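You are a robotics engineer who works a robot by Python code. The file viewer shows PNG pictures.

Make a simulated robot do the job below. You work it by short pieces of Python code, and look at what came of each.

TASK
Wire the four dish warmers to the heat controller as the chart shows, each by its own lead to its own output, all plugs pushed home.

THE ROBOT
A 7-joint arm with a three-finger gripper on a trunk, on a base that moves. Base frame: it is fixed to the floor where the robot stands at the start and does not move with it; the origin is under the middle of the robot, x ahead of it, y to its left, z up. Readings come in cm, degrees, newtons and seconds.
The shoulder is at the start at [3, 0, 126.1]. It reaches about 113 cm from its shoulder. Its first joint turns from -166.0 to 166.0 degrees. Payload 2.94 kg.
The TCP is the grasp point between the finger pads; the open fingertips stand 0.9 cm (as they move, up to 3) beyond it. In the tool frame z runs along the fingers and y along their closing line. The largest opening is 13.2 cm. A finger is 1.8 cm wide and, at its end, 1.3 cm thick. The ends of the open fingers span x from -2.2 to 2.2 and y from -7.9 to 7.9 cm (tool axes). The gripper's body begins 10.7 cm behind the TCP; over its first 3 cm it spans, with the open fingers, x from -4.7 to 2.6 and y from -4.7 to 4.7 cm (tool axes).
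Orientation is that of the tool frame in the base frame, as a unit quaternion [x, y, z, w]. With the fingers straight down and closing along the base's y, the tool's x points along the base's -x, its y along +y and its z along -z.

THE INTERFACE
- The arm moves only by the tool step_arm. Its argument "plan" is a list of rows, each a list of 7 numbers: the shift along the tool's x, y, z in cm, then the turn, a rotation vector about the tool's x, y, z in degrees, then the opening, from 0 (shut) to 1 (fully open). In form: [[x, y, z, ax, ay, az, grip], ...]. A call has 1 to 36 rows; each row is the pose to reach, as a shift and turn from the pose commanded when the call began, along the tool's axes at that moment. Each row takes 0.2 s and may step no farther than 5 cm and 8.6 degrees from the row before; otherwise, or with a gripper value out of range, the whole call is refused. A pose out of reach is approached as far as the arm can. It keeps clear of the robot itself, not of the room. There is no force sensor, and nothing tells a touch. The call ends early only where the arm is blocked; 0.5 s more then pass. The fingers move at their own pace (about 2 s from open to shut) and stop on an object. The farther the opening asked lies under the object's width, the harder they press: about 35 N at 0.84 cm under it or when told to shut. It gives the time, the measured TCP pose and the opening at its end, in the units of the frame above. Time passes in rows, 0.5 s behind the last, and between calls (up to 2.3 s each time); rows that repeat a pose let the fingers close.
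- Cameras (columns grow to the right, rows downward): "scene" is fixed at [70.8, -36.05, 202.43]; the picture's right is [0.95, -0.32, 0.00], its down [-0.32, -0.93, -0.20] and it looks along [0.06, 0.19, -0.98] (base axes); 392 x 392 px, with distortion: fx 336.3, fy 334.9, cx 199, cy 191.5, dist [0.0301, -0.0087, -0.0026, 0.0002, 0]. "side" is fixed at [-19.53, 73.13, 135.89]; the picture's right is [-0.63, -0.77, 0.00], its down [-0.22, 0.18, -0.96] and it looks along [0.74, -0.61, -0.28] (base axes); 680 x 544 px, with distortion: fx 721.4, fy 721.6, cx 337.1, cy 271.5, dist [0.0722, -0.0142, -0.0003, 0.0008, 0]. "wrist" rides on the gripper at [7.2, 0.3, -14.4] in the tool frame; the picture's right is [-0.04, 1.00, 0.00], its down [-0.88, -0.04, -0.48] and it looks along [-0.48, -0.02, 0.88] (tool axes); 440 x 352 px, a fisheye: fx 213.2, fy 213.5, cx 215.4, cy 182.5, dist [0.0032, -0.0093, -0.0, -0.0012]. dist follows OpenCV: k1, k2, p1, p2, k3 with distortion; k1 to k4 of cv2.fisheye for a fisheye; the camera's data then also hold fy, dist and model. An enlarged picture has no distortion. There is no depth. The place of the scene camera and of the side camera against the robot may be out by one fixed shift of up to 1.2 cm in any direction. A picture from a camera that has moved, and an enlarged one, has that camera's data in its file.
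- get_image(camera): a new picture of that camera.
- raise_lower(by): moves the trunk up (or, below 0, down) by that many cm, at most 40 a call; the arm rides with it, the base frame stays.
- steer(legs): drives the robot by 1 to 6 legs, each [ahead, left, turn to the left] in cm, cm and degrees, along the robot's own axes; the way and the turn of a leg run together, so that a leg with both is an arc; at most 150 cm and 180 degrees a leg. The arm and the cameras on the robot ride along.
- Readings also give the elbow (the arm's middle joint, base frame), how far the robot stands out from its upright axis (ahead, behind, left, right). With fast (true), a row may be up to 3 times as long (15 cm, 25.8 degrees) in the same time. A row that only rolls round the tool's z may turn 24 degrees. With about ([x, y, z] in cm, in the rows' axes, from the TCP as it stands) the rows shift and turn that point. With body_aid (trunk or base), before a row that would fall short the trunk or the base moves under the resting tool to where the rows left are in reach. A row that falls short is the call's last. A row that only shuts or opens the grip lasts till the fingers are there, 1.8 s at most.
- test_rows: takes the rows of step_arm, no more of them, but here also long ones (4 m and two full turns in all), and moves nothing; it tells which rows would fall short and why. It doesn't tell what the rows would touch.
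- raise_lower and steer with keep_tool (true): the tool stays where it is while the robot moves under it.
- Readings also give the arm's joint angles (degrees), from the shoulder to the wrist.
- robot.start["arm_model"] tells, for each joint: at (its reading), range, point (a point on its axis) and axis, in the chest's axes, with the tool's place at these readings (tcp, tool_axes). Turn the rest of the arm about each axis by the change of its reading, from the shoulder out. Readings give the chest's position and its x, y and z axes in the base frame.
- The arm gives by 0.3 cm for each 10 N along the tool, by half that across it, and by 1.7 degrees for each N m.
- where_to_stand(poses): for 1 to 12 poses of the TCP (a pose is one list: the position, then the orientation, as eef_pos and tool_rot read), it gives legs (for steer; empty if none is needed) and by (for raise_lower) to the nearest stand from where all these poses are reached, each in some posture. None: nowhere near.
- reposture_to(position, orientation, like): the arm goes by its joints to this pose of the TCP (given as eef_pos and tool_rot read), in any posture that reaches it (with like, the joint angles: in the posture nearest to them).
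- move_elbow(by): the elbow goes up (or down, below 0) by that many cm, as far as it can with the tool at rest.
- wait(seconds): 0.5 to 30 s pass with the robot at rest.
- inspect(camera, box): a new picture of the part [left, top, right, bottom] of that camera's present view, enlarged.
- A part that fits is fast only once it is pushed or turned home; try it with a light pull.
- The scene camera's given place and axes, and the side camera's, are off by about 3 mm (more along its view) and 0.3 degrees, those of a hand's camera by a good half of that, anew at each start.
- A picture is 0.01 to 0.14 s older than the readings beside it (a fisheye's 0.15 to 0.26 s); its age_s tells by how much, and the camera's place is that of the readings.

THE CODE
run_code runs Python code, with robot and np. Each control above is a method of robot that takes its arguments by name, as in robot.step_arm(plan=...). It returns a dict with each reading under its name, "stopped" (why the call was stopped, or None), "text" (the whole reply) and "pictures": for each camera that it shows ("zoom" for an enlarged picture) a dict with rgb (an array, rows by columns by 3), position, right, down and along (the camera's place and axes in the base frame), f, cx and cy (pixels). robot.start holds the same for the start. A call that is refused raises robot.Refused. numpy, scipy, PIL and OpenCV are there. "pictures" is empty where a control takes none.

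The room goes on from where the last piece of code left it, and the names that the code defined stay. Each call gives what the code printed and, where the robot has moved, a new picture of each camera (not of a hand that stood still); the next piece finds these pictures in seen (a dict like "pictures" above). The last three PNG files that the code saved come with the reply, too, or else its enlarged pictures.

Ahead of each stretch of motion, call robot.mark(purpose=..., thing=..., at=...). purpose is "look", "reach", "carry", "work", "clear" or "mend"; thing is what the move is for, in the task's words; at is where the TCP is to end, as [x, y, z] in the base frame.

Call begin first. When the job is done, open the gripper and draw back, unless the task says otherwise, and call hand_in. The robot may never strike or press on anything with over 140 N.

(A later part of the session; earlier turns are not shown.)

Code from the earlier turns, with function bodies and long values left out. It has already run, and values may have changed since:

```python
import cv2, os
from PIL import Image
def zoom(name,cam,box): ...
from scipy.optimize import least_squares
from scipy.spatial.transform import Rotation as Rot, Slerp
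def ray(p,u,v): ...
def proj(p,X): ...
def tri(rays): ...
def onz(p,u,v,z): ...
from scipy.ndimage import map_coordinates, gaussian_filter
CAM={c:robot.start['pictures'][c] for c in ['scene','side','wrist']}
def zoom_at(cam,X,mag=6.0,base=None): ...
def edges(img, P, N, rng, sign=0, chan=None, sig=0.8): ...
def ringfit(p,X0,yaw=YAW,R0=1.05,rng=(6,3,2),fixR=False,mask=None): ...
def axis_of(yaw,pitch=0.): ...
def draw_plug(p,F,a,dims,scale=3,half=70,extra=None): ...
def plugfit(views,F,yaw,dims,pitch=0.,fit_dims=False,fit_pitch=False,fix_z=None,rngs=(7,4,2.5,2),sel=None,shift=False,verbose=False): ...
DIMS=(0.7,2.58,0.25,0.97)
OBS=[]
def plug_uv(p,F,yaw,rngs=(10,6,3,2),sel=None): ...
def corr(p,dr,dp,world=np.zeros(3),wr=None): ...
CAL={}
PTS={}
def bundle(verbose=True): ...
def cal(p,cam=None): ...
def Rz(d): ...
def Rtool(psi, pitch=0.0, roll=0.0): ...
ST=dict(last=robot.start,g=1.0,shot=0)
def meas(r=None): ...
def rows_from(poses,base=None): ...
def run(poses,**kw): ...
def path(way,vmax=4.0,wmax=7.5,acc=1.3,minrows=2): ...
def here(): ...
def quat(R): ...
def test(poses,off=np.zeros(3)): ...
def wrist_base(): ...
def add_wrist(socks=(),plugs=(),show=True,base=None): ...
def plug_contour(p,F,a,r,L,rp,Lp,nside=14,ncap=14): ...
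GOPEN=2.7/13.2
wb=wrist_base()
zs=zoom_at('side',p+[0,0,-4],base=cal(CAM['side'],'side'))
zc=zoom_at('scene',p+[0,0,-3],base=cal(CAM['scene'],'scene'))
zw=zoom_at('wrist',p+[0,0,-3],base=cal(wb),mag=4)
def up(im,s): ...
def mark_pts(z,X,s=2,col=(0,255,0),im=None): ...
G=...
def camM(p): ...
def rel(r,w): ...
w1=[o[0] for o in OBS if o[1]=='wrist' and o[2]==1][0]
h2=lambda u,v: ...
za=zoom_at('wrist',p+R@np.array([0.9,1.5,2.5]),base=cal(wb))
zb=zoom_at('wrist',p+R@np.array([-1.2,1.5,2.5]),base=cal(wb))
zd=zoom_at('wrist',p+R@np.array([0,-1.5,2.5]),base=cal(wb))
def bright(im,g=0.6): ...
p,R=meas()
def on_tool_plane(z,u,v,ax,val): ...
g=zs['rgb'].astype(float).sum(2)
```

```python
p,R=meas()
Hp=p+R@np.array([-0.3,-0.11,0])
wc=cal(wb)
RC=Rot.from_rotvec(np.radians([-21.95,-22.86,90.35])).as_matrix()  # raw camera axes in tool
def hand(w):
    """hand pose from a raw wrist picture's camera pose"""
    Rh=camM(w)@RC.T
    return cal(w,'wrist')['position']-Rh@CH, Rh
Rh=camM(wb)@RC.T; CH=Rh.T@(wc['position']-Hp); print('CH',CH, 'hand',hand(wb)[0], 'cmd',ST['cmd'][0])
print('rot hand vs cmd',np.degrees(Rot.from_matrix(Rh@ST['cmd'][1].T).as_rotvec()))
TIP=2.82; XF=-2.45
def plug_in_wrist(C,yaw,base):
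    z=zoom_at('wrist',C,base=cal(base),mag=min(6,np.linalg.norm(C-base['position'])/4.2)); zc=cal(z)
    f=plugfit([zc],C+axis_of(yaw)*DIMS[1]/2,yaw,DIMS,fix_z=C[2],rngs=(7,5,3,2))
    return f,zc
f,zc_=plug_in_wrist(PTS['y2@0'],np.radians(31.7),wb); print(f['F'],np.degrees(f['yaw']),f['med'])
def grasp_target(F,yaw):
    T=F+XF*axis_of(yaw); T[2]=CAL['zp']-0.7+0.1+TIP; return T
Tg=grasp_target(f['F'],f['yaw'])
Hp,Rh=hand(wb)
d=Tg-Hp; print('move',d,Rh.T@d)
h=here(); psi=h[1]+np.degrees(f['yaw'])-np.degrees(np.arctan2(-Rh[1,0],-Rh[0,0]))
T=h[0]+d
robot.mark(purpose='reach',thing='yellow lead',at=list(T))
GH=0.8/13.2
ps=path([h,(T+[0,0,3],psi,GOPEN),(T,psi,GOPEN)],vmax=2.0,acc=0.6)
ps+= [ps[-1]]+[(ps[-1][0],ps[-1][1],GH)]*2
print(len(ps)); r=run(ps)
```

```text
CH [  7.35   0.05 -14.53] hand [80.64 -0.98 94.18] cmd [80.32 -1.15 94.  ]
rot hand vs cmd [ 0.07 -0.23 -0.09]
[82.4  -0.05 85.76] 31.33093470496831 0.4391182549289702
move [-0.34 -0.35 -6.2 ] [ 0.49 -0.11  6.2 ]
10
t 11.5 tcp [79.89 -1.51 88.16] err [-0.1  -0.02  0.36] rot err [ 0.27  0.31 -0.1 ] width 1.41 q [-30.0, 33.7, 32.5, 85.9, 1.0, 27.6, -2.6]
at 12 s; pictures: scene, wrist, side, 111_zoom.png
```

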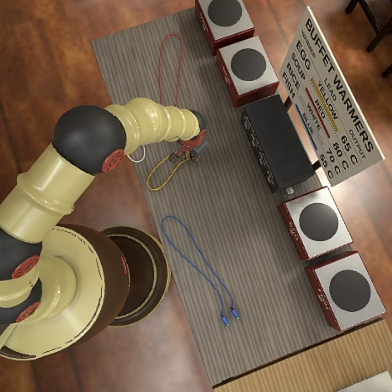

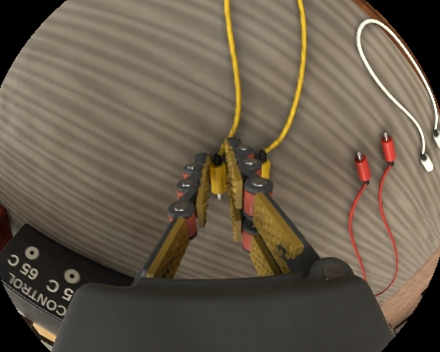

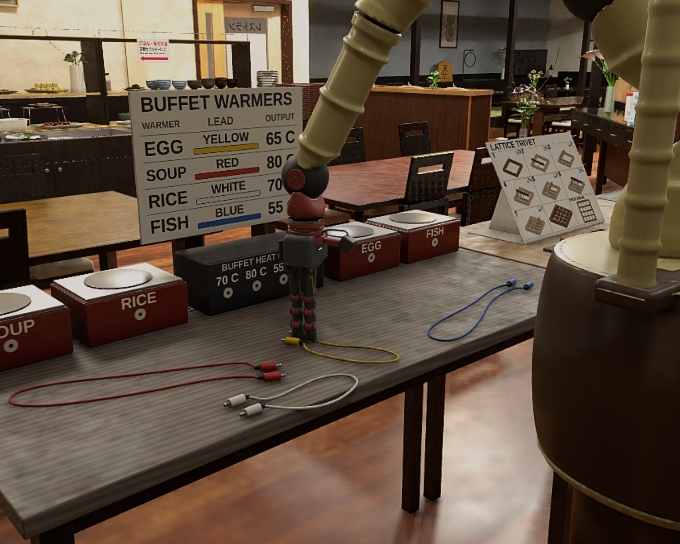

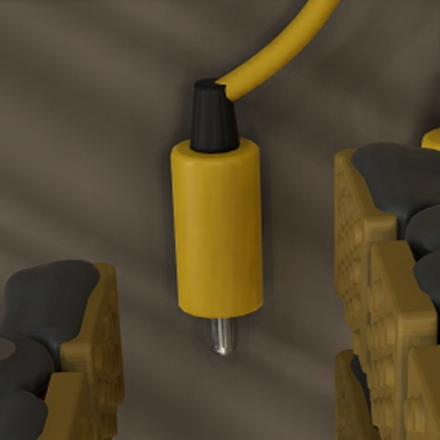

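```python
wb=wrist_base(); Hp,Rh=hand(wb); print('hand',Hp,'target',Tg,'rot',np.degrees(Rot.from_matrix(Rh@Rtool(31.33).T).as_rotvec()))
zw=zoom_at('wrist',Hp+Rh@np.array([-1,0,2.2]),base=cal(wb))
zs=zoom_at('side',Hp+Rh@np.array([-1,0,2.2]),base=cal(CAM['side'],'side'))
zc=zoom_at('scene',Hp+Rh@np.array([-1,0,2.2]),base=cal(CAM['scene'],'scene'))
Image.fromarray(bright(up(zw['rgb'],2),0.7)).save('a.png');Image.fromarray(bright(up(zs['rgb'][130:420,170:510],3),0.7)).save('b.png');Image.fromarray(bright(up(zc['rgb'],2),0.7)).save('c.png')
```

```text
hand [80.09 -1.32 88.15] target [80.31 -1.32 87.98] rot [ 0.27  0.43 -0.05]
at 12 s; pictures: a.png, b.png, c.png
```

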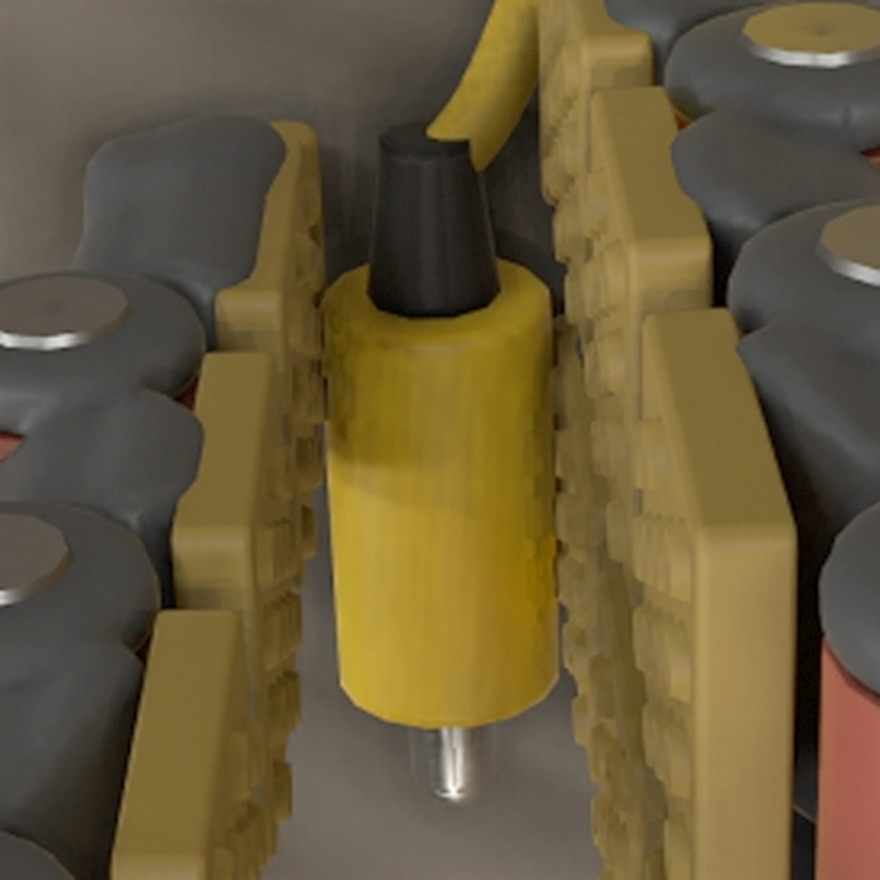

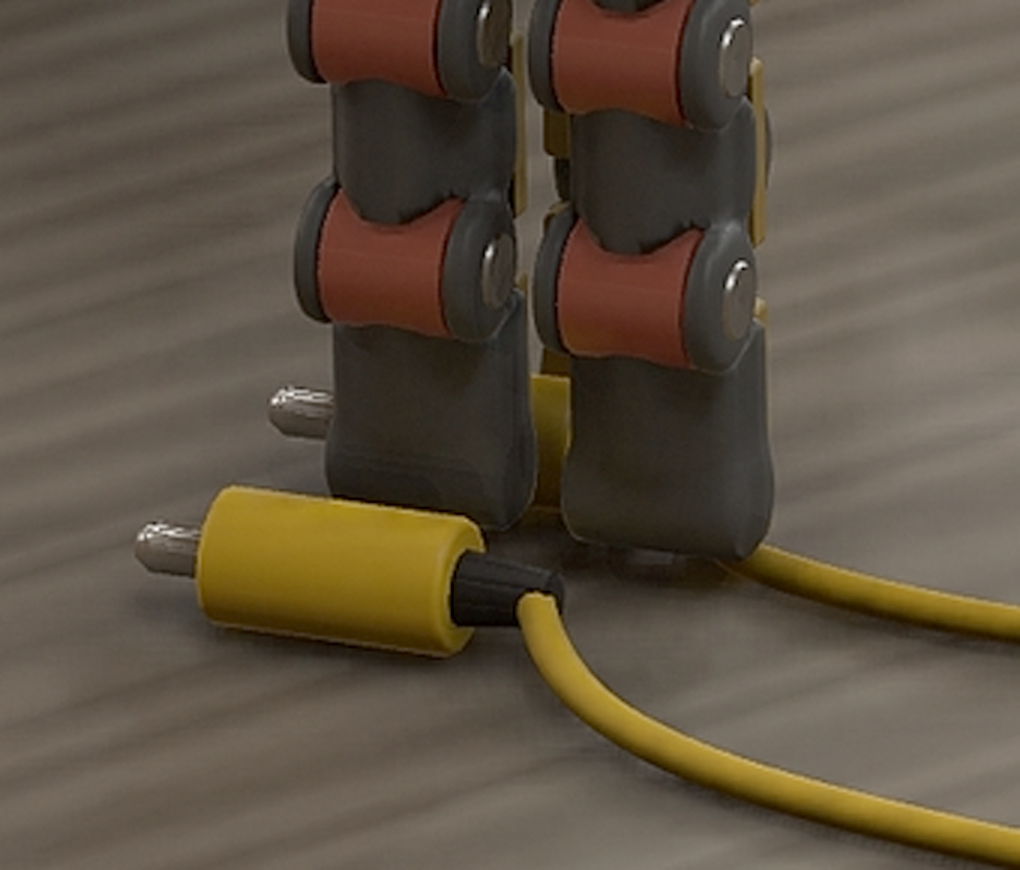

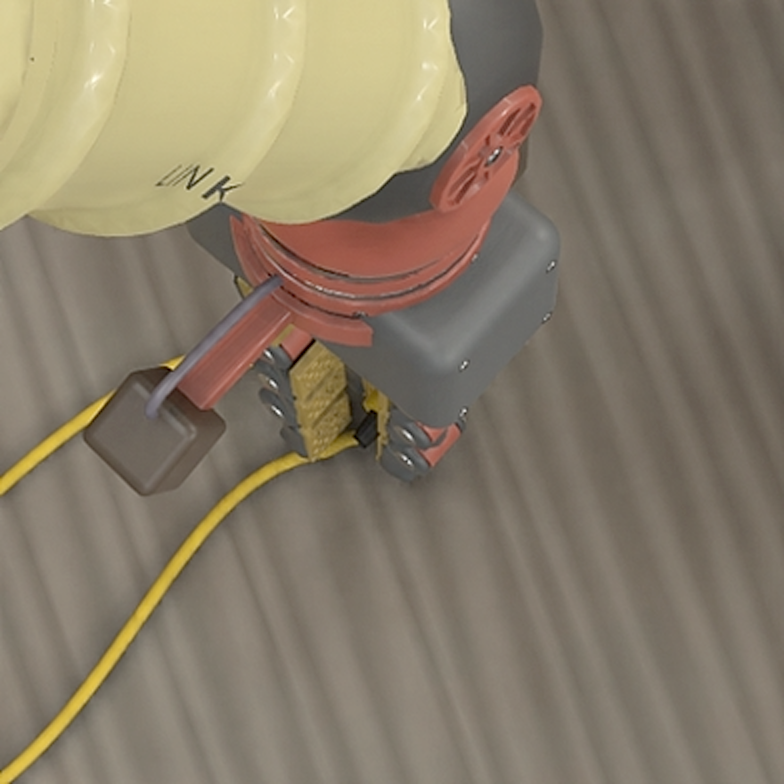

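```python
zwc=cal(zw); zsc=cal(zs)
F0=f['F'].copy(); y0=f['yaw']
g=plugfit([zwc],F0,y0,DIMS,fix_z=F0[2],rngs=(5,3,2,1.5))
print('fixed z',g['F'],np.degrees(g['yaw']),g['med'],'in hand',Rh.T@(g['F']-Hp))
g2=plugfit([zwc],g['F'],g['yaw'],DIMS,rngs=(2,1.5))
print('free z',g2['F'],np.degrees(g2['yaw']),g2['med'],'in hand',Rh.T@(g2['F']-Hp))
g3=plugfit([zwc],g['F'],g['yaw'],DIMS,fit_pitch=True,rngs=(2,1.5))
print('free z,pitch',g3['F'],np.degrees([g3['yaw'],g3['pitch']]),g3['med'],'in hand',Rh.T@(g3['F']-Hp))
g4=plugfit([zwc],g['F'],g['yaw'],DIMS,fit_dims=True,fix_z=F0[2],rngs=(2,1.5)); print(g4['dims'].round(3).tolist())
Image.fromarray(bright(draw_plug(zwc,g['F'],axis_of(g['yaw']),DIMS,2,200,extra=g['E'][0]),0.7)).save('a.png')
Image.fromarray(bright(draw_plug(zsc,g['F'],axis_of(g['yaw']),DIMS,5,90),0.7)).save('b.png')
```

```text
fixed z [82.37  0.07 85.76] 30.693728985345917 0.8279352982296494 in hand [-2.69 -0.02  2.38]
free z [82.44  0.1  85.64] 30.190647249456394 0.5227962477347683 in hand [-2.76 -0.02  2.5 ]
free z,pitch [82.4   0.07 85.65] [29.99 -2.94] 0.757118446384998 in hand [-2.71 -0.03  2.49]
[0.694, 2.565, 0.257, 0.827]
at 12 s; pictures: a.png, b.png
```

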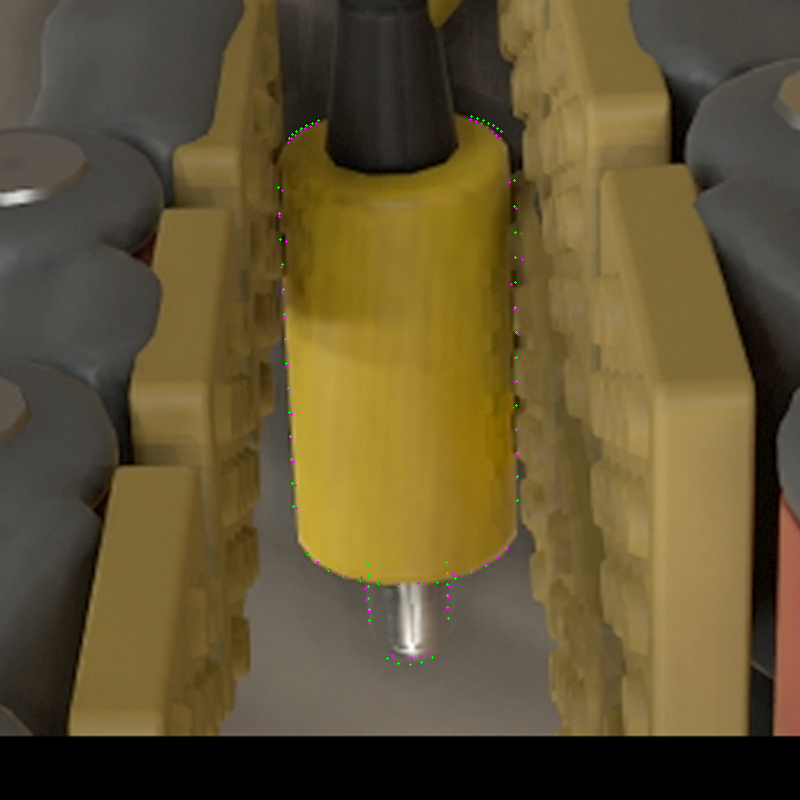

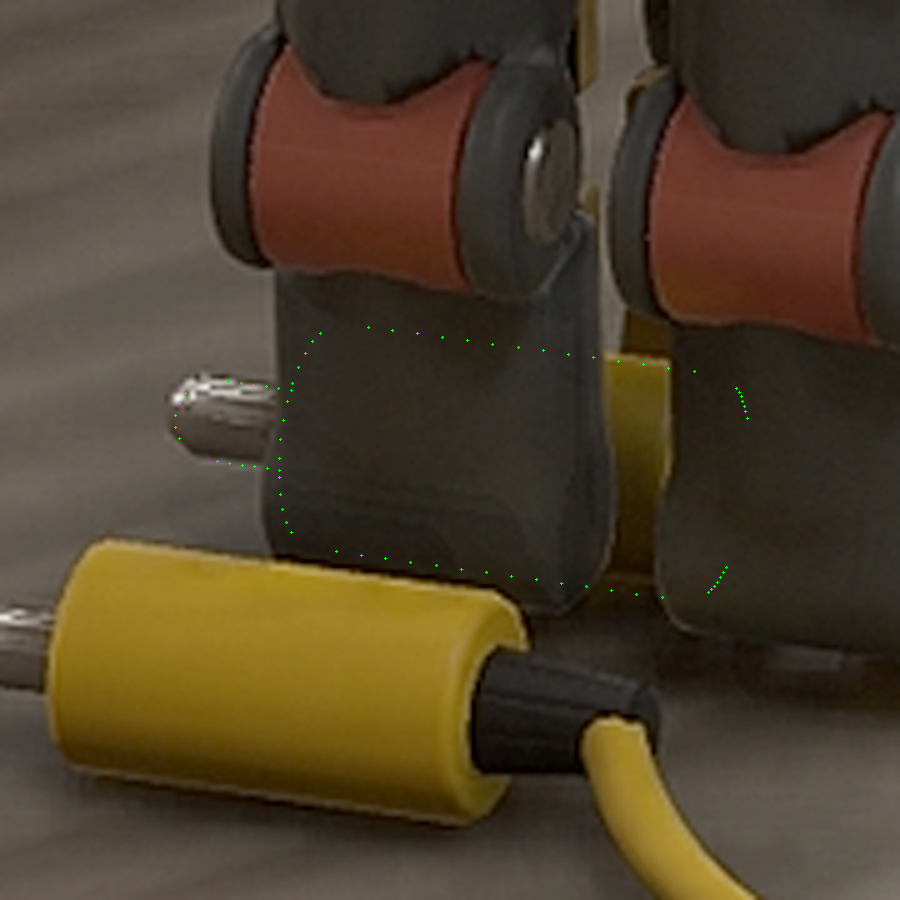

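```python
PSI=1.95; NRM=axis_of(np.radians(PSI)); LAT=np.array([-NRM[1],NRM[0],0])
INH=dict(F=Rh.T@(g['F']-Hp),yaw=-0.8)
OFF=np.array([0.32,0.17,0.18])   # true hand minus commanded pose
def pre_pose(k,gap):
    psi=PSI-INH['yaw']; Rr=Rtool(psi)
    return PTS[k]-NRM*(DIMS[3]+gap)-Rr@INH['F']-OFF,psi
T,psi=pre_pose('egg',2.0); print(T,psi)
robot.mark(purpose='carry',thing='yellow lead',at=list(T))
h=here()
ps=path([h,(h[0]+[0,0,7],h[1],GH),(np.r_[T[:2]-NRM[:2]*7+LAT[:2]*2,T[2]+2],psi,GH),(T,psi,GH)],vmax=3.0,acc=0.7)
print(len(ps)); r=run(ps+[ps[-1]])
```

```text
[ 96.72 -37.79  91.47] 2.75
20
t 16.5 tcp [ 96.55 -37.92  91.57] err [-0.17 -0.13  0.1 ] rot err [0.11 0.   0.23] width 1.41 q [6.1, 41.3, 25.8, 72.8, 0.3, 39.8, -9.7]
at 16 s; pictures: scene, wrist, side
```

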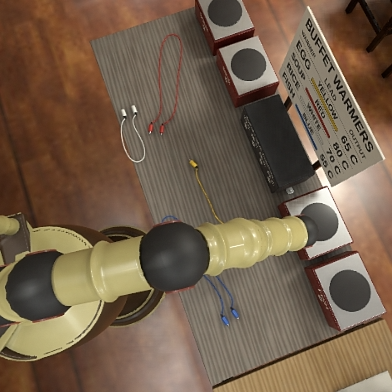

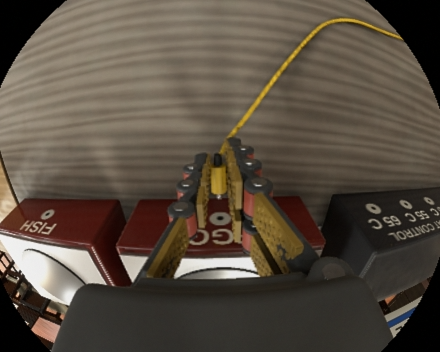

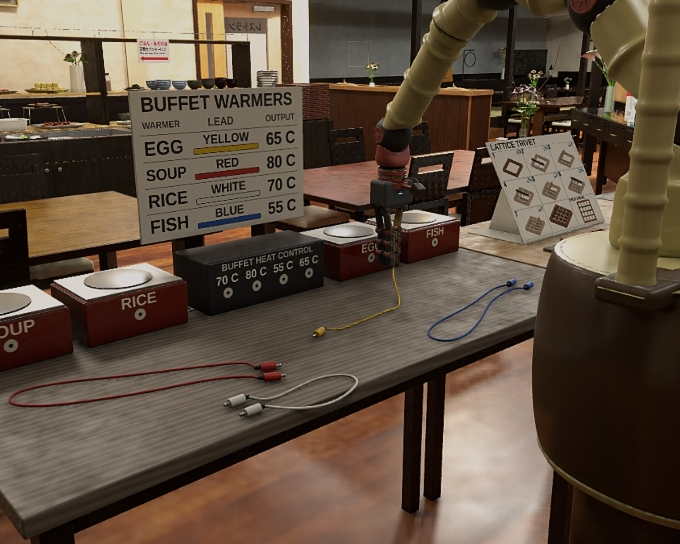

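```python
YAW=np.radians(PSI)
def body_sel(i,pts,pid,q):
    a=axis_of(q[3],q[4]); l=(pts-q[:3])@a
    return (pid<3)|((pid==3)&(l>0.42))
def look_insert(k,show=True,extra_socks=(),ringmask=None):
    wb=wrist_base(); Hp,Rh=hand(wb)
    F=Hp+Rh@INH['F']; hy=np.arctan2(-Rh[1,0],-Rh[0,0]); yaw=hy+np.radians(INH['yaw']); pit=np.arcsin(-Rh[2,0])
    z1=cal(zoom_at('wrist',F-axis_of(yaw)*0.9,base=cal(wb)))
    # plug: keep its height in the hand, fit the rest
    g=plugfit([z1],F,yaw,DIMS,pitch=pit+np.radians(INH.get('pitch',0)),fix_z=F[2],rngs=(5,3,2,1.5),sel=body_sel)
    gz=plugfit([z1],g['F'],g['yaw'],DIMS,pitch=g['pitch'],rngs=(2,1.5),sel=body_sel)
    zr=zoom_at('wrist',PTS[k],base=cal(wb)); z2=cal(zr)
    fr=ringfit(z2,PTS[k],yaw=YAW,R0=1.1,rng=(16,7,3,2),mask=ringmask)
    o,d=ray(z2,*fr['uv'])
    Sz=o+d*(PTS[k][2]-o[2])/d[2]; Sx=fr['C']; Sr=o+(Sx-o)*1.103/fr['R']
    print('hand',Hp,'heading',np.degrees(hy).round(2),'pitch',np.degrees(pit).round(2),'hand-cmd',Hp-ST['cmd'][0])
    print('plug in hand',Rh.T@(g['F']-Hp),'yaw',np.degrees(g['yaw']-hy).round(2),'med',round(g['med'],2),'| free z',Rh.T@(gz['F']-Hp),np.degrees(gz['yaw']-hy).round(2))
    print('socket map',PTS[k],'at map z',Sz,'at map x',Sx,'by size',Sr,'R',round(fr['R'],4),'rms',round(fr['rms'],2),fr['n'])
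    tip=g['F']+axis_of(g['yaw'],g['pitch'])*DIMS[3]
    for nm,S in [('z',Sz),('x',Sx),('size',Sr)]:
        e=S-tip; print('  socket-tip by',nm,np.array([e@NRM,e@LAT,e[2]]))
    zs=cal(zoom_at('side',tip,base=cal(CAM['side'],'side')))
    if show:
        a=bright(draw_plug(z1,g['F'],axis_of(g['yaw'],g['pitch']),DIMS,2,200,extra=g['E'][0]),0.7)
        b=up(z2['rgb'],2)
        for q in fr['P'][::2]: cv2.circle(b,(int(round((q[0]+.5)*2-.5)),int(round((q[1]+.5)*2-.5))),1,(0,255,0),-1)
        Image.fromarray(np.hstack([a,bright(b[40:840,40:840],0.7)])).save('a.png')
        Image.fromarray(bright(draw_plug(zs,g['F'],axis_of(g['yaw'],g['pitch']),DIMS,4,100),0.6)).save('b.png')
    return dict(wb=wb,Hp=Hp,Rh=Rh,g=g,gz=gz,fr=fr,Sz=Sz,Sx=Sx,Sr=Sr,tip=tip,zs=zs,zr=zr,z1=z1,hy=hy,pit=pit)
L=look_insert('egg')
```

```text
hand [ 96.88 -37.75  91.58] heading 2.95 pitch 0.04 hand-cmd [0.16 0.04 0.11]
plug in hand [-2.68 -0.01  2.38] yaw -0.06 med 1.03 | free z [-2.79 -0.02  2.55] -0.08
socket map [102.69 -37.41  89.27] at map z [102.77 -37.45  89.27] at map x [102.69 -37.45  89.36] by size [102.95 -37.44  89.04] R 1.0823 rms 0.23 90
  socket-tip by z [2.24 0.04 0.07]
  socket-tip by x [2.17 0.04 0.16]
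  socket-tip by size [ 2.42  0.04 -0.16]
at 16 s; pictures: a.png, b.png
```

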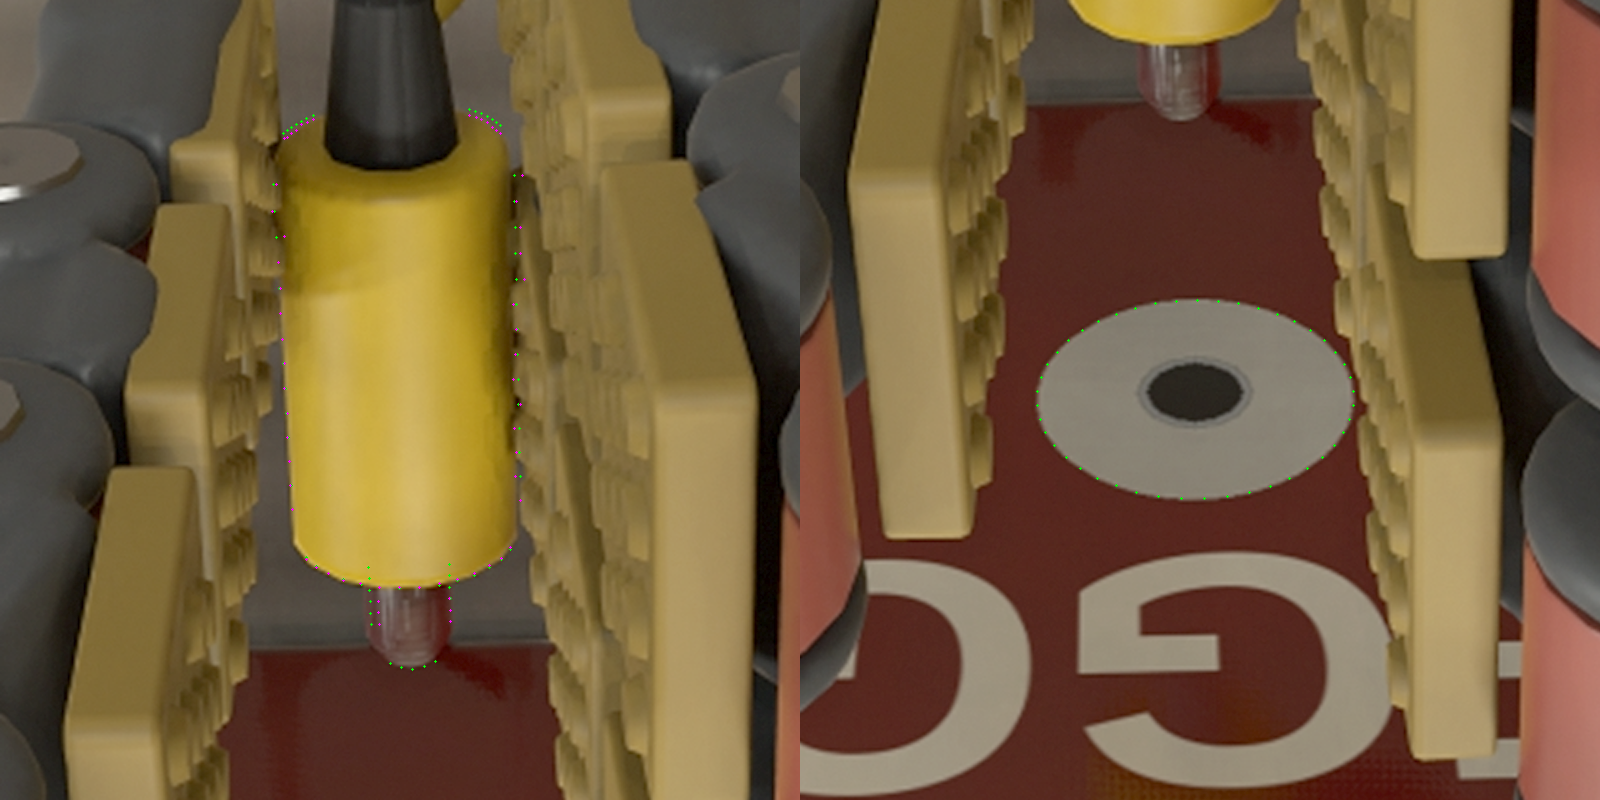

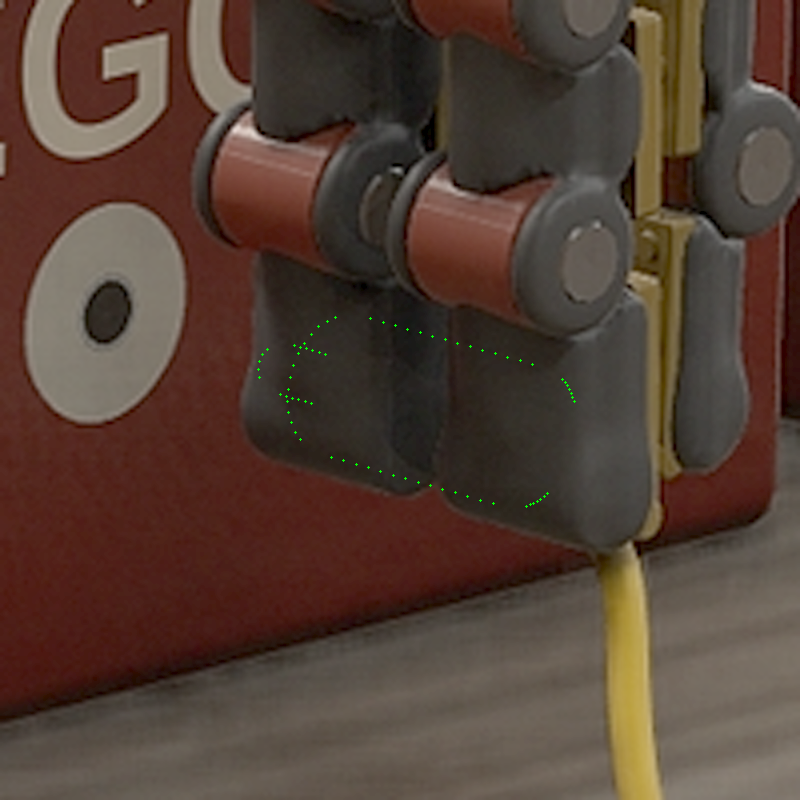

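```python
def pnp(wb,socks,verbose=True,prior=(0.15,0.15),extra=()):
    ob=list(extra)
    for k in socks:
        X=PTS[k]; z=zoom_at('wrist',X,base=cal(wb)); zc=cal(z); sc=z['f']/np.linalg.norm(X-z['position'])
        f=ringfit(zc,X,yaw=YAW,R0=1.1,rng=(0.3*sc,0.12*sc,3,2))
        if verbose: print(' ',k,f['C']-X,round(f['R'],3),round(f['rms'],2),f['n'])
        if f['rms']<0.6 and abs(f['R']-1.1)<0.05: ob.append((z,k,f['uv']))
    def res(x):
        r=[(proj(corr(cal(z),np.zeros(3),np.zeros(3),x[3:],x[:3]),PTS[k])[0]-uv)/(0.3+0.015*z['f']/abs((PTS[k]-z['position'])@z['along'])) for z,k,uv in ob]
        return np.concatenate(r+[x[:3]/prior[0],x[3:]/prior[1]])
    s=least_squares(res,np.zeros(6)); sd=np.sqrt(np.diag(np.linalg.inv(s.jac.T@s.jac)))
    if verbose: print(' pnp rot',s.x[:3],'pos',s.x[3:],'sd',sd,'res',s.fun[:-6])
    return s.x,ob
x,ob=pnp(L['wb'],['fish','c65','c55','c80'],extra=[(L['zr'],'egg',L['fr']['uv'])])
def corr_pt(X,wb,x):
    o=cal(wb)['position']; return o+x[3:]+Rot.from_rotvec(np.radians(x[:3])).as_matrix()@(X-o)
e=PTS['egg']-corr_pt(L['tip'],L['wb'],x); print('socket-tip by pnp',e@NRM,e@LAT,e[2])
# side-camera check through the knuckle caps
def capfit(p,X0,n,R0=0.4,rng=(6,3,2)):
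    e2=np.array([0,0,1.]); e1=np.cross(e2,n); e1/=np.linalg.norm(e1); e2=np.cross(n,e1)
    return e1,e2
zsn=L['zs']; c=proj(zsn,L['g']['F']-axis_of(L['g']['yaw'],L['g']['pitch'])*0.9)[0].astype(int)
uvn=lambda u,v:((u+.5)/4-.5+c[0]-100,(v+.5)/4-.5+c[1]-100)
def in_hand_on_plane(p,uv,Hp,Rh,ax,val):
    o,d=ray(p,*uv); o=Rh.T@(o-Hp); d=Rh.T@d; return o+d*(val-o[ax])/d[ax]
print('now: rear cap',in_hand_on_plane(zsn,uvn(589,261),L['Hp'],L['Rh'],0,2.35),'thumb cap',in_hand_on_plane(zsn,uvn(767,167),L['Hp'],L['Rh'],0,1.05))
Hg,Rg=hand(wb)
print('grasp: rear cap',in_hand_on_plane(zsc,((739+.5)/3-.5+170,(299+.5)/3-.5+130),Hg,Rg,1,1.95),'pin',in_hand_on_plane(zsc,((271+.5)/3-.5+170,(410+.5)/3-.5+130),Hg,Rg,1,-0.03))
```

```text
fish [-0.01  0.26  0.1 ] 1.084 0.12 90
  c65 [ 0.01 -0.31  0.08] 1.094 0.1 90
  c55 [ 0.01 -0.38  0.05] 1.094 0.1 90
  c80 [ 0.02 -0.49  0.06] 1.093 0.1 90
 pnp rot [ 0.04  0.02 -0.  ] pos [-0.18  0.03  0.15] sd [0.04 0.14 0.04 0.04 0.03 0.03] res [-0.08 -0.14 -0.08  0.04  0.22 -0.18  0.01  0.29 -0.03 -0.04]
socket-tip by pnp 2.349074876073586 0.04083323738602887 -0.07497990384958086
now: rear cap [ 2.35  1.81 -0.22] thumb cap [ 1.05 -2.04 -0.19]
grasp: rear cap [ 2.27  1.95 -0.29] pin [-3.7  -0.03  2.37]
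at 16 s; pictures: 125_zoom.png, 126_zoom.png, 127_zoom.png
```

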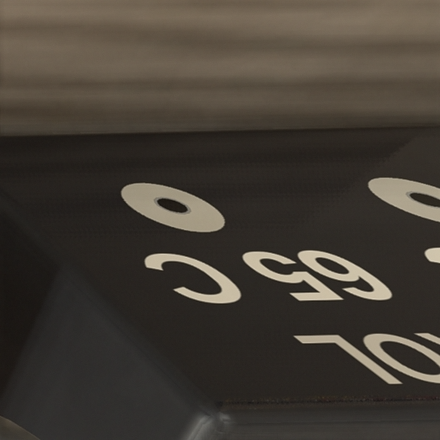

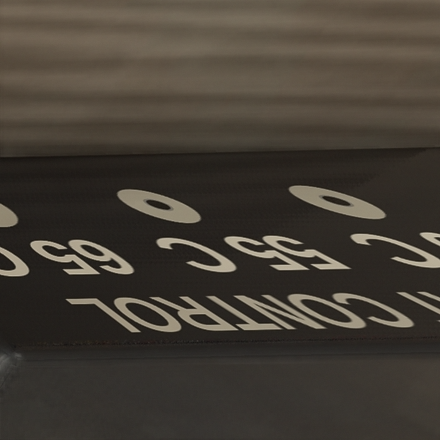

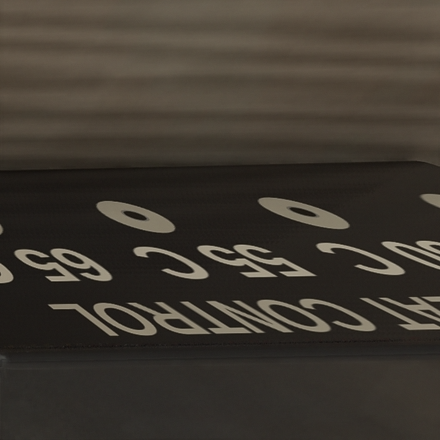

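```python
h=here(); psi=h[1]-0.5
T=h[0]+NRM*(2.32+0.4)+LAT*0.07+[0,0,0.0]
robot.mark(purpose='carry',thing='yellow lead',at=list(T))
ps=path([h,(T-NRM*1.6,psi,GH),(T,psi,GH)],vmax=0.5,acc=0.25)
print(len(ps)); r=run(ps)
def look_in(k,show=True):
    wb=wrist_base(); Hp,Rh=hand(wb)
    F=Hp+Rh@INH['F']; hy=np.arctan2(-Rh[1,0],-Rh[0,0]); yaw=hy+np.radians(INH['yaw']); pit=np.arcsin(-Rh[2,0])
    z1=cal(zoom_at('wrist',F-axis_of(yaw)*0.5,base=cal(wb)))
    g=plugfit([z1],F,yaw,DIMS,pitch=pit,fix_z=F[2],rngs=(7,4,2,1.5),sel=lambda i,pts,pid,q:pid<3)
    fr=ringfit(z1,PTS[k],yaw=YAW,R0=1.1,rng=(16,7,3,2),mask=lambda th,P:(np.sin(th)>0.35))
    print('hand',Hp,'heading',np.degrees(hy).round(2),'pitch',np.degrees(pit).round(2),'hand-cmd',Hp-ST['cmd'][0])
    print('plug in hand',Rh.T@(g['F']-Hp),'yaw',np.degrees(g['yaw']-hy).round(2),'med',round(g['med'],2))
    o,d=ray(z1,*fr['uv']); S=o+d*(g['F'][2]-o[2])/d[2]; e=S-g['F']
    print('ring',fr['C'],round(fr['R'],3),round(fr['rms'],2),fr['n'],'| body front to panel (if on axis)',round(e@NRM,2),'lateral',round(e@LAT,2))
    im=draw_plug(z1,g['F'],axis_of(g['yaw'],g['pitch']),DIMS,2,215,extra=fr['P'][::2])
    zs=cal(zoom_at('side',PTS[k],base=cal(CAM['side'],'side'))); c=proj(zs,PTS[k])[0].astype(int)
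    b=up(cv2.copyMakeBorder(zs['rgb'],200,200,200,200,0)[c[1]+200-115:c[1]+200+100,c[0]+200-65:c[0]+200+150],4)
    if show: Image.fromarray(np.hstack([bright(im,0.7),bright(b,0.6)])).save('a.png')
    return dict(wb=wb,Hp=Hp,Rh=Rh,g=g,fr=fr,gap=e@NRM,z1=z1,zs=zs)
INH['yaw']=-0.3
M1=look_in('egg')
```

```text
8
t 18.2 tcp [ 99.09 -37.71  91.72] err [-0.35 -0.08  0.25] rot err [0.11 0.12 0.27] width 1.41 q [5.7, 45.0, 23.7, 68.2, 0.3, 43.0, -8.9]
hand [ 99.49 -37.64  91.61] heading 2.42 pitch -0.12 hand-cmd [ 0.05 -0.01  0.15]
plug in hand [-2.69 -0.03  2.38] yaw -0.99 med 1.48
ring [102.7  -37.56  89.5 ] 1.057 0.17 29 | body front to panel (if on axis) 0.7 lateral -0.02
at 18 s; pictures: scene, wrist, side, a.png
```

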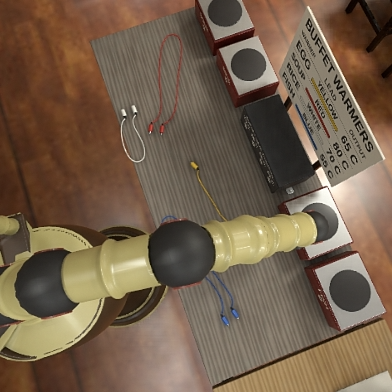

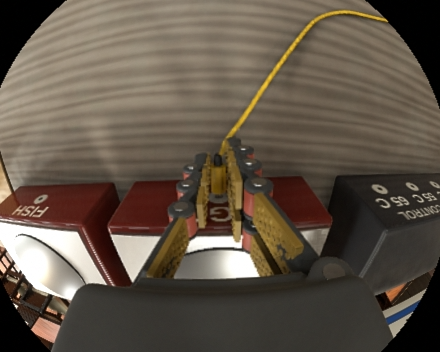

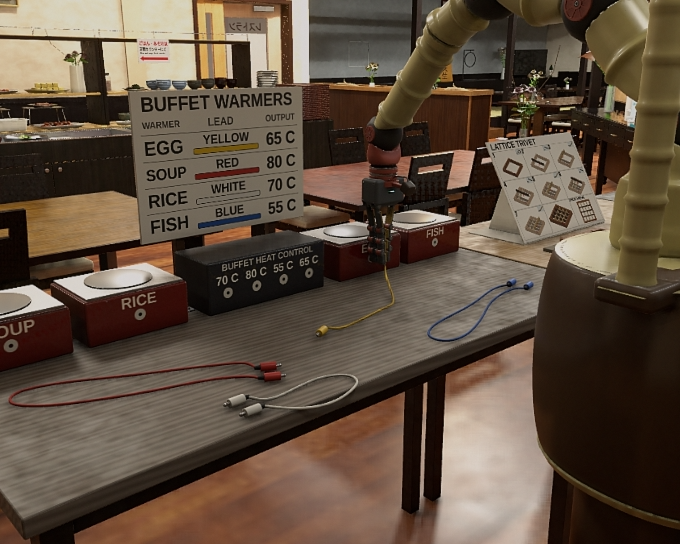

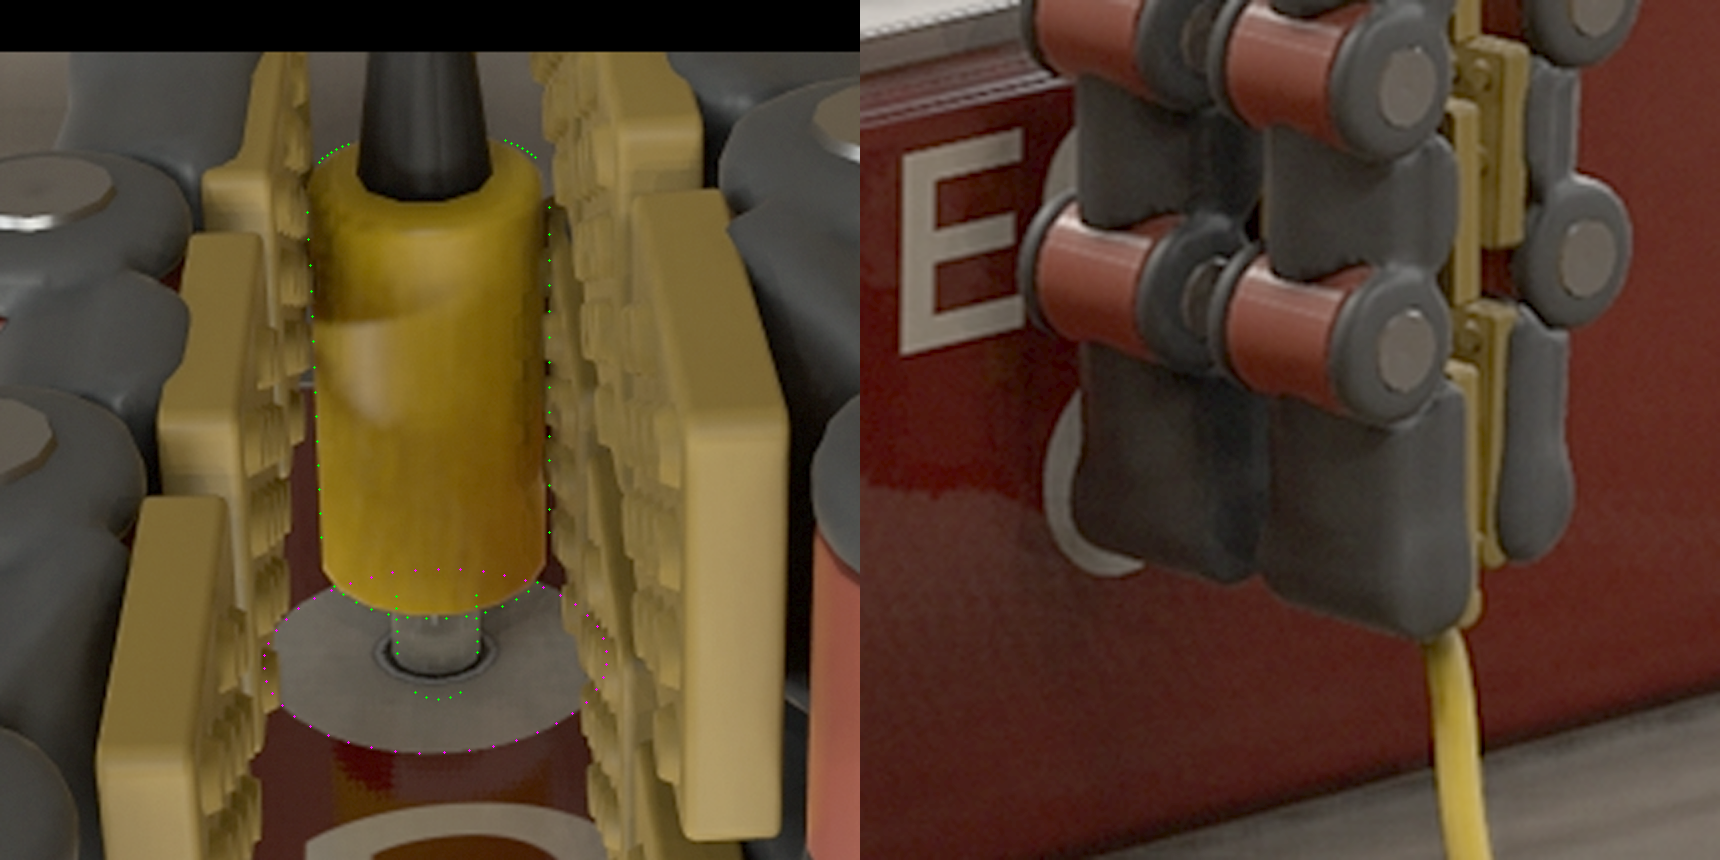

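```python
h=here(); T=h[0]+NRM*0.88
robot.mark(purpose='work',thing='yellow lead',at=list(T))
ps=path([h,(T,h[1],GH)],vmax=0.3,acc=0.2)
print(len(ps)); r=run(ps+[ps[-1]])
M2=look_in('egg')
```

```text
5
t 19.5 tcp [ 99.58 -37.68  91.25] err [-0.74 -0.08 -0.22] rot err [0.09 1.26 0.16] width 1.41 q [5.6, 47.0, 22.8, 66.2, 0.0, 45.1, -8.5]
hand [ 99.88 -37.42  91.12] heading 2.47 pitch -1.21 hand-cmd [-0.44  0.18 -0.35]
plug in hand [-2.69 -0.08  2.38] yaw -2.35 med 0.61
ring [102.69 -37.39  89.3 ] 1.075 1.52 26 | body front to panel (if on axis) 0.54 lateral -0.02
at 20 s; pictures: scene, wrist, side, a.png
```

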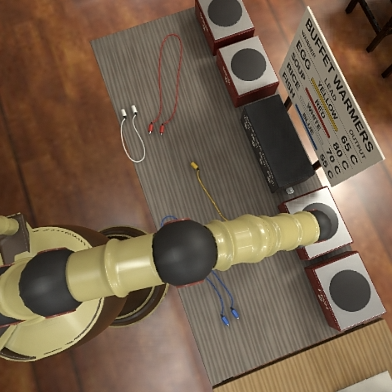

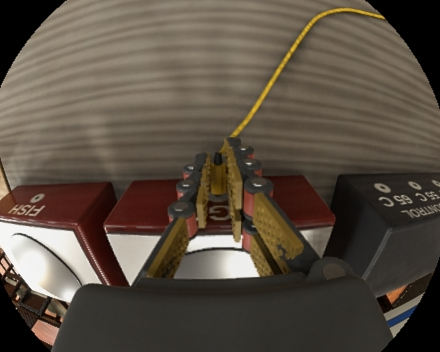

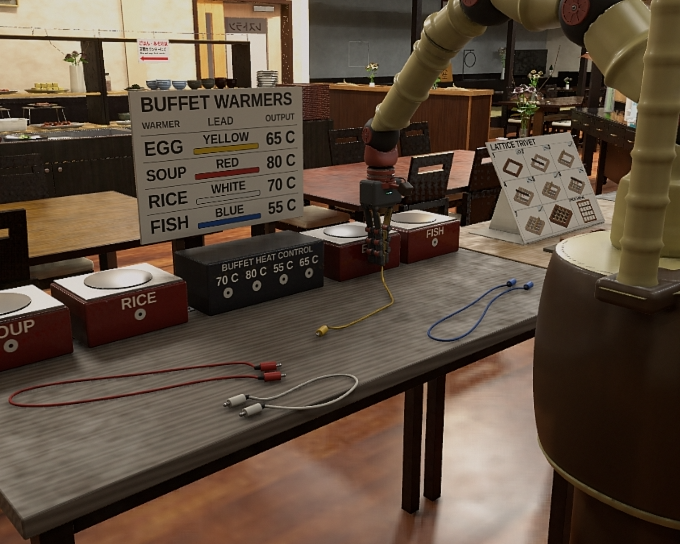

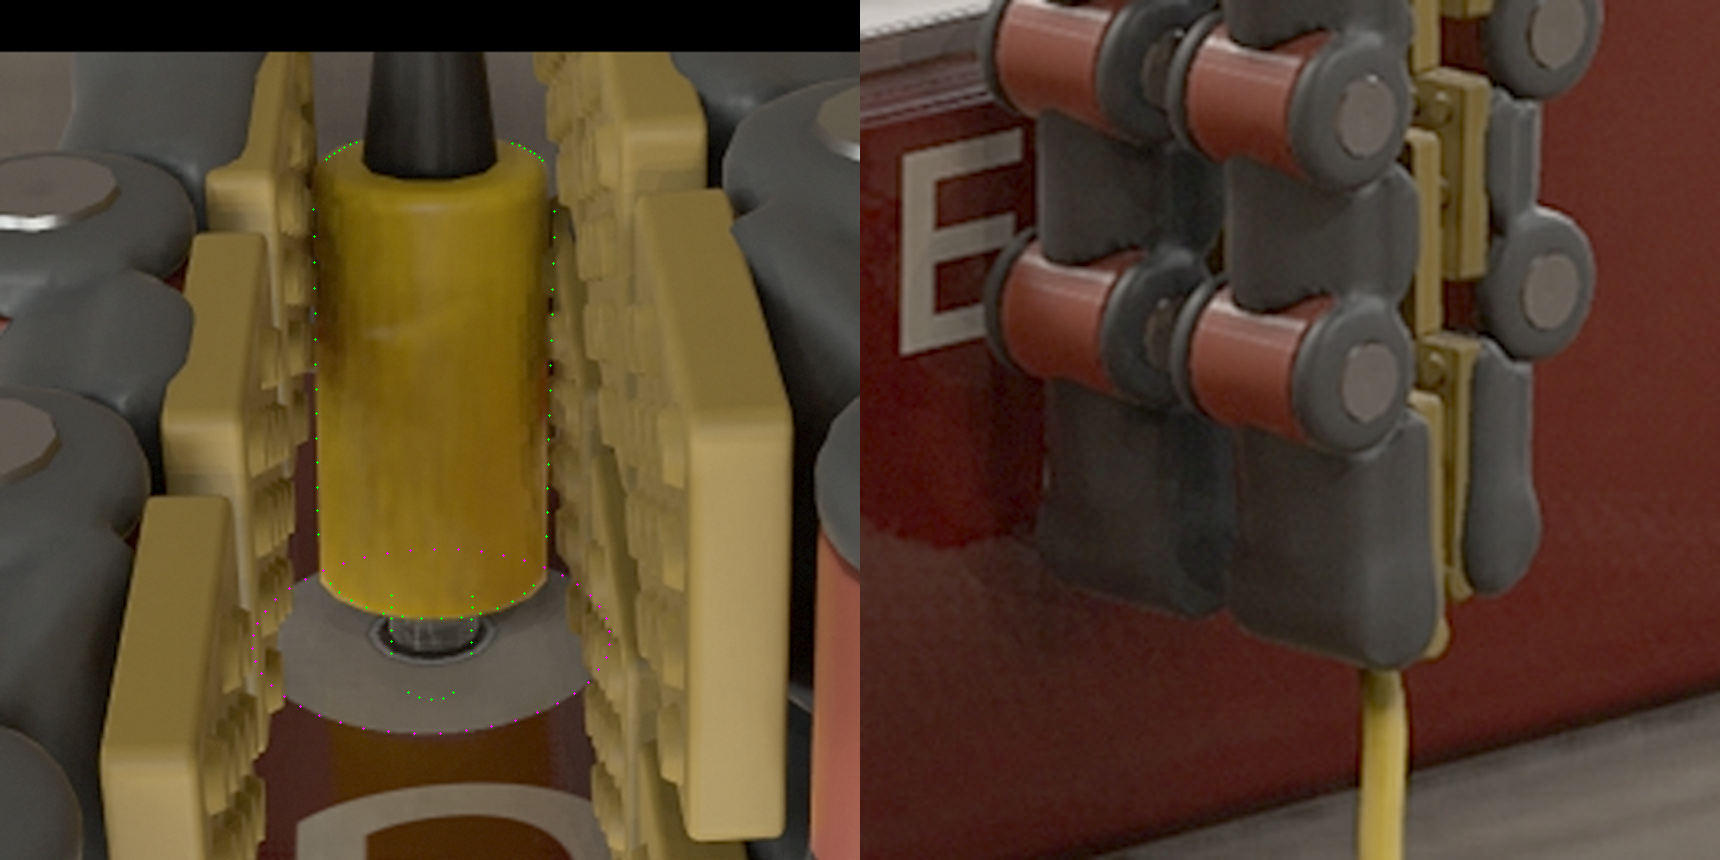

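```python
h=here(); T=h[0]+np.array([0,0,0.4])-LAT*0.1
robot.mark(purpose='work',thing='yellow lead',at=list(T))
ps=path([h,(T,h[1],GH)],vmax=0.2,acc=0.15)
print(len(ps)); r=run(ps+[ps[-1]])
M3=look_in('egg')
```

```text
4
t 20.6 tcp [ 99.98 -37.72  91.71] err [-0.34 -0.02 -0.16] rot err [0.09 1.15 0.39] width 1.41 q [5.6, 46.8, 22.6, 66.0, 0.2, 45.4, -8.7]
hand [100.22 -37.6   91.35] heading 2.47 pitch -1.18 hand-cmd [-0.1   0.09 -0.52]
plug in hand [-2.61 -0.04  2.38] yaw -0.58 med 0.72
ring [102.7  -37.55  89.29] 1.058 0.24 26 | body front to panel (if on axis) 0.14 lateral -0.02
at 21 s; pictures: scene, wrist, side, a.png
```

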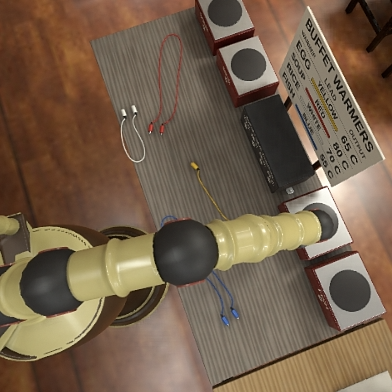

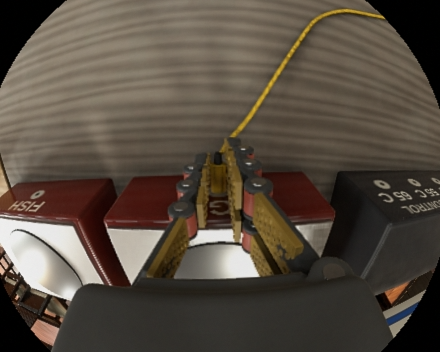

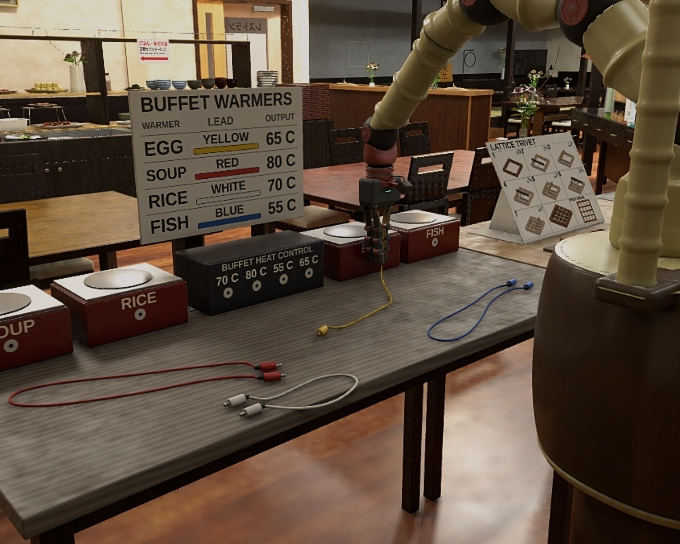

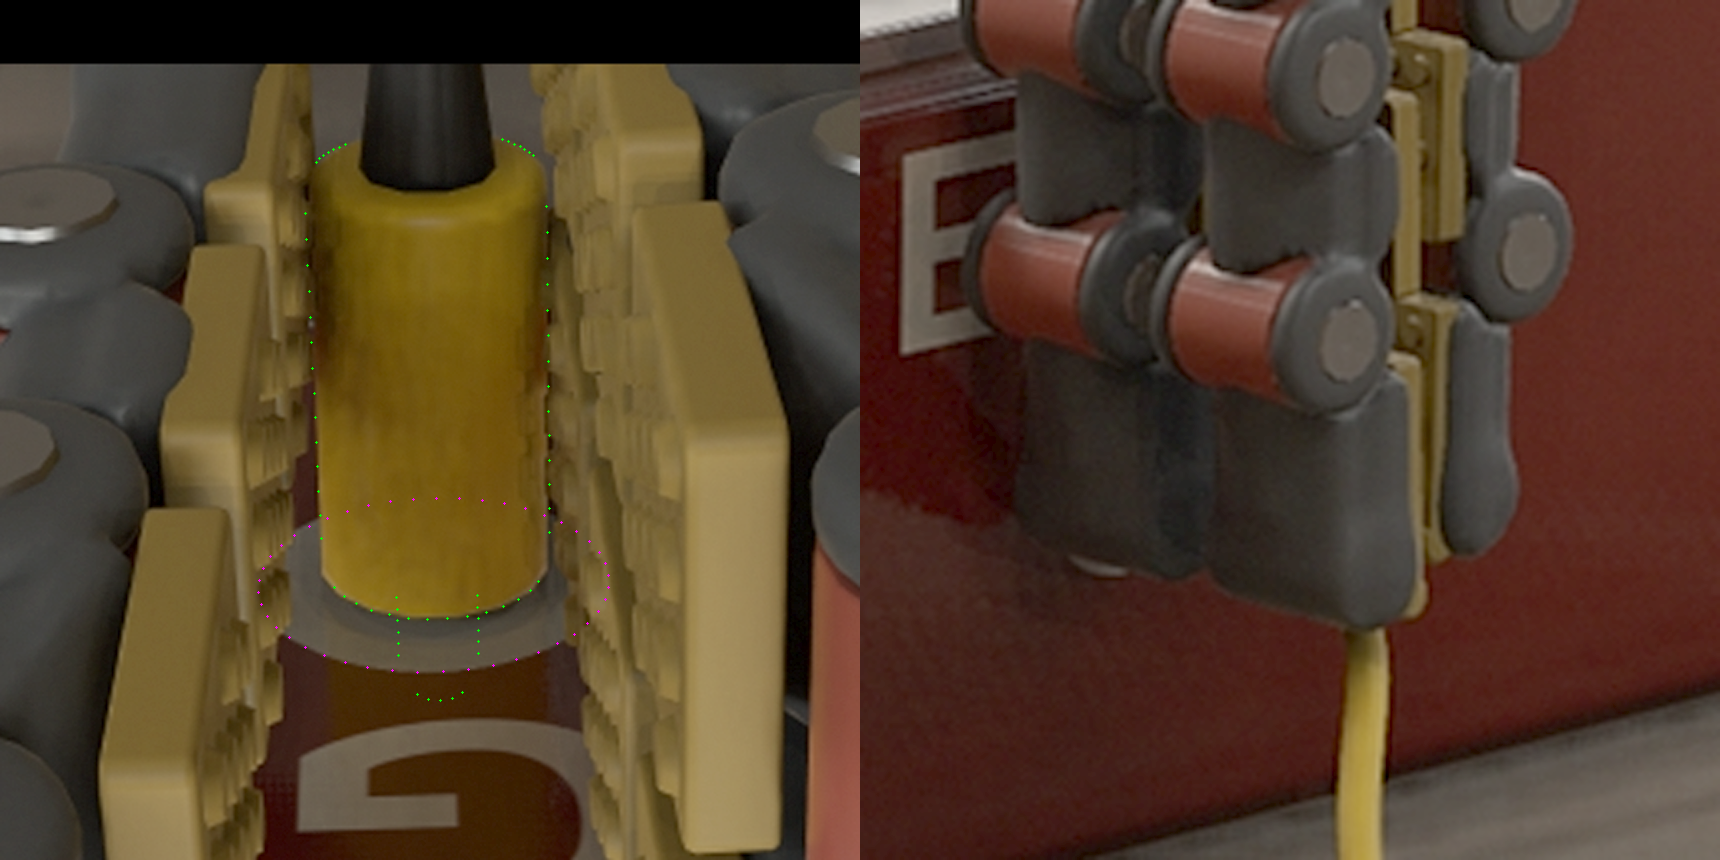

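```python
print(ST['last']['chest position'],ST['last']['trunk travel left (down, up)'])
h=here(); T=h[0]+NRM*0.25
robot.mark(purpose='work',thing='yellow lead',at=list(T))
ps=path([h,(T,h[1],GH)],vmax=0.2,acc=0.15)
print(len(ps)); r=run(ps)
M4=look_in('egg')
```

```text
[27.3, -30.26, 126.05] [-32.5, 21.5]
3
t 21.4 tcp [100.03 -37.68  91.52] err [-0.54  0.01 -0.35] rot err [0.09 1.26 0.39] width 1.41 q [5.6, 47.1, 22.4, 65.7, 0.2, 45.7, -8.7]
hand [100.32 -37.46  91.48] heading 2.56 pitch -1.2 hand-cmd [-0.25  0.23 -0.39]
plug in hand [-2.61 -0.03  2.38] yaw -0.14 med 0.89
ring [102.69 -37.4   89.49] 1.029 0.19 24 | body front to panel (if on axis) 0.07 lateral -0.02
at 21 s; pictures: scene, wrist, side, a.png
```

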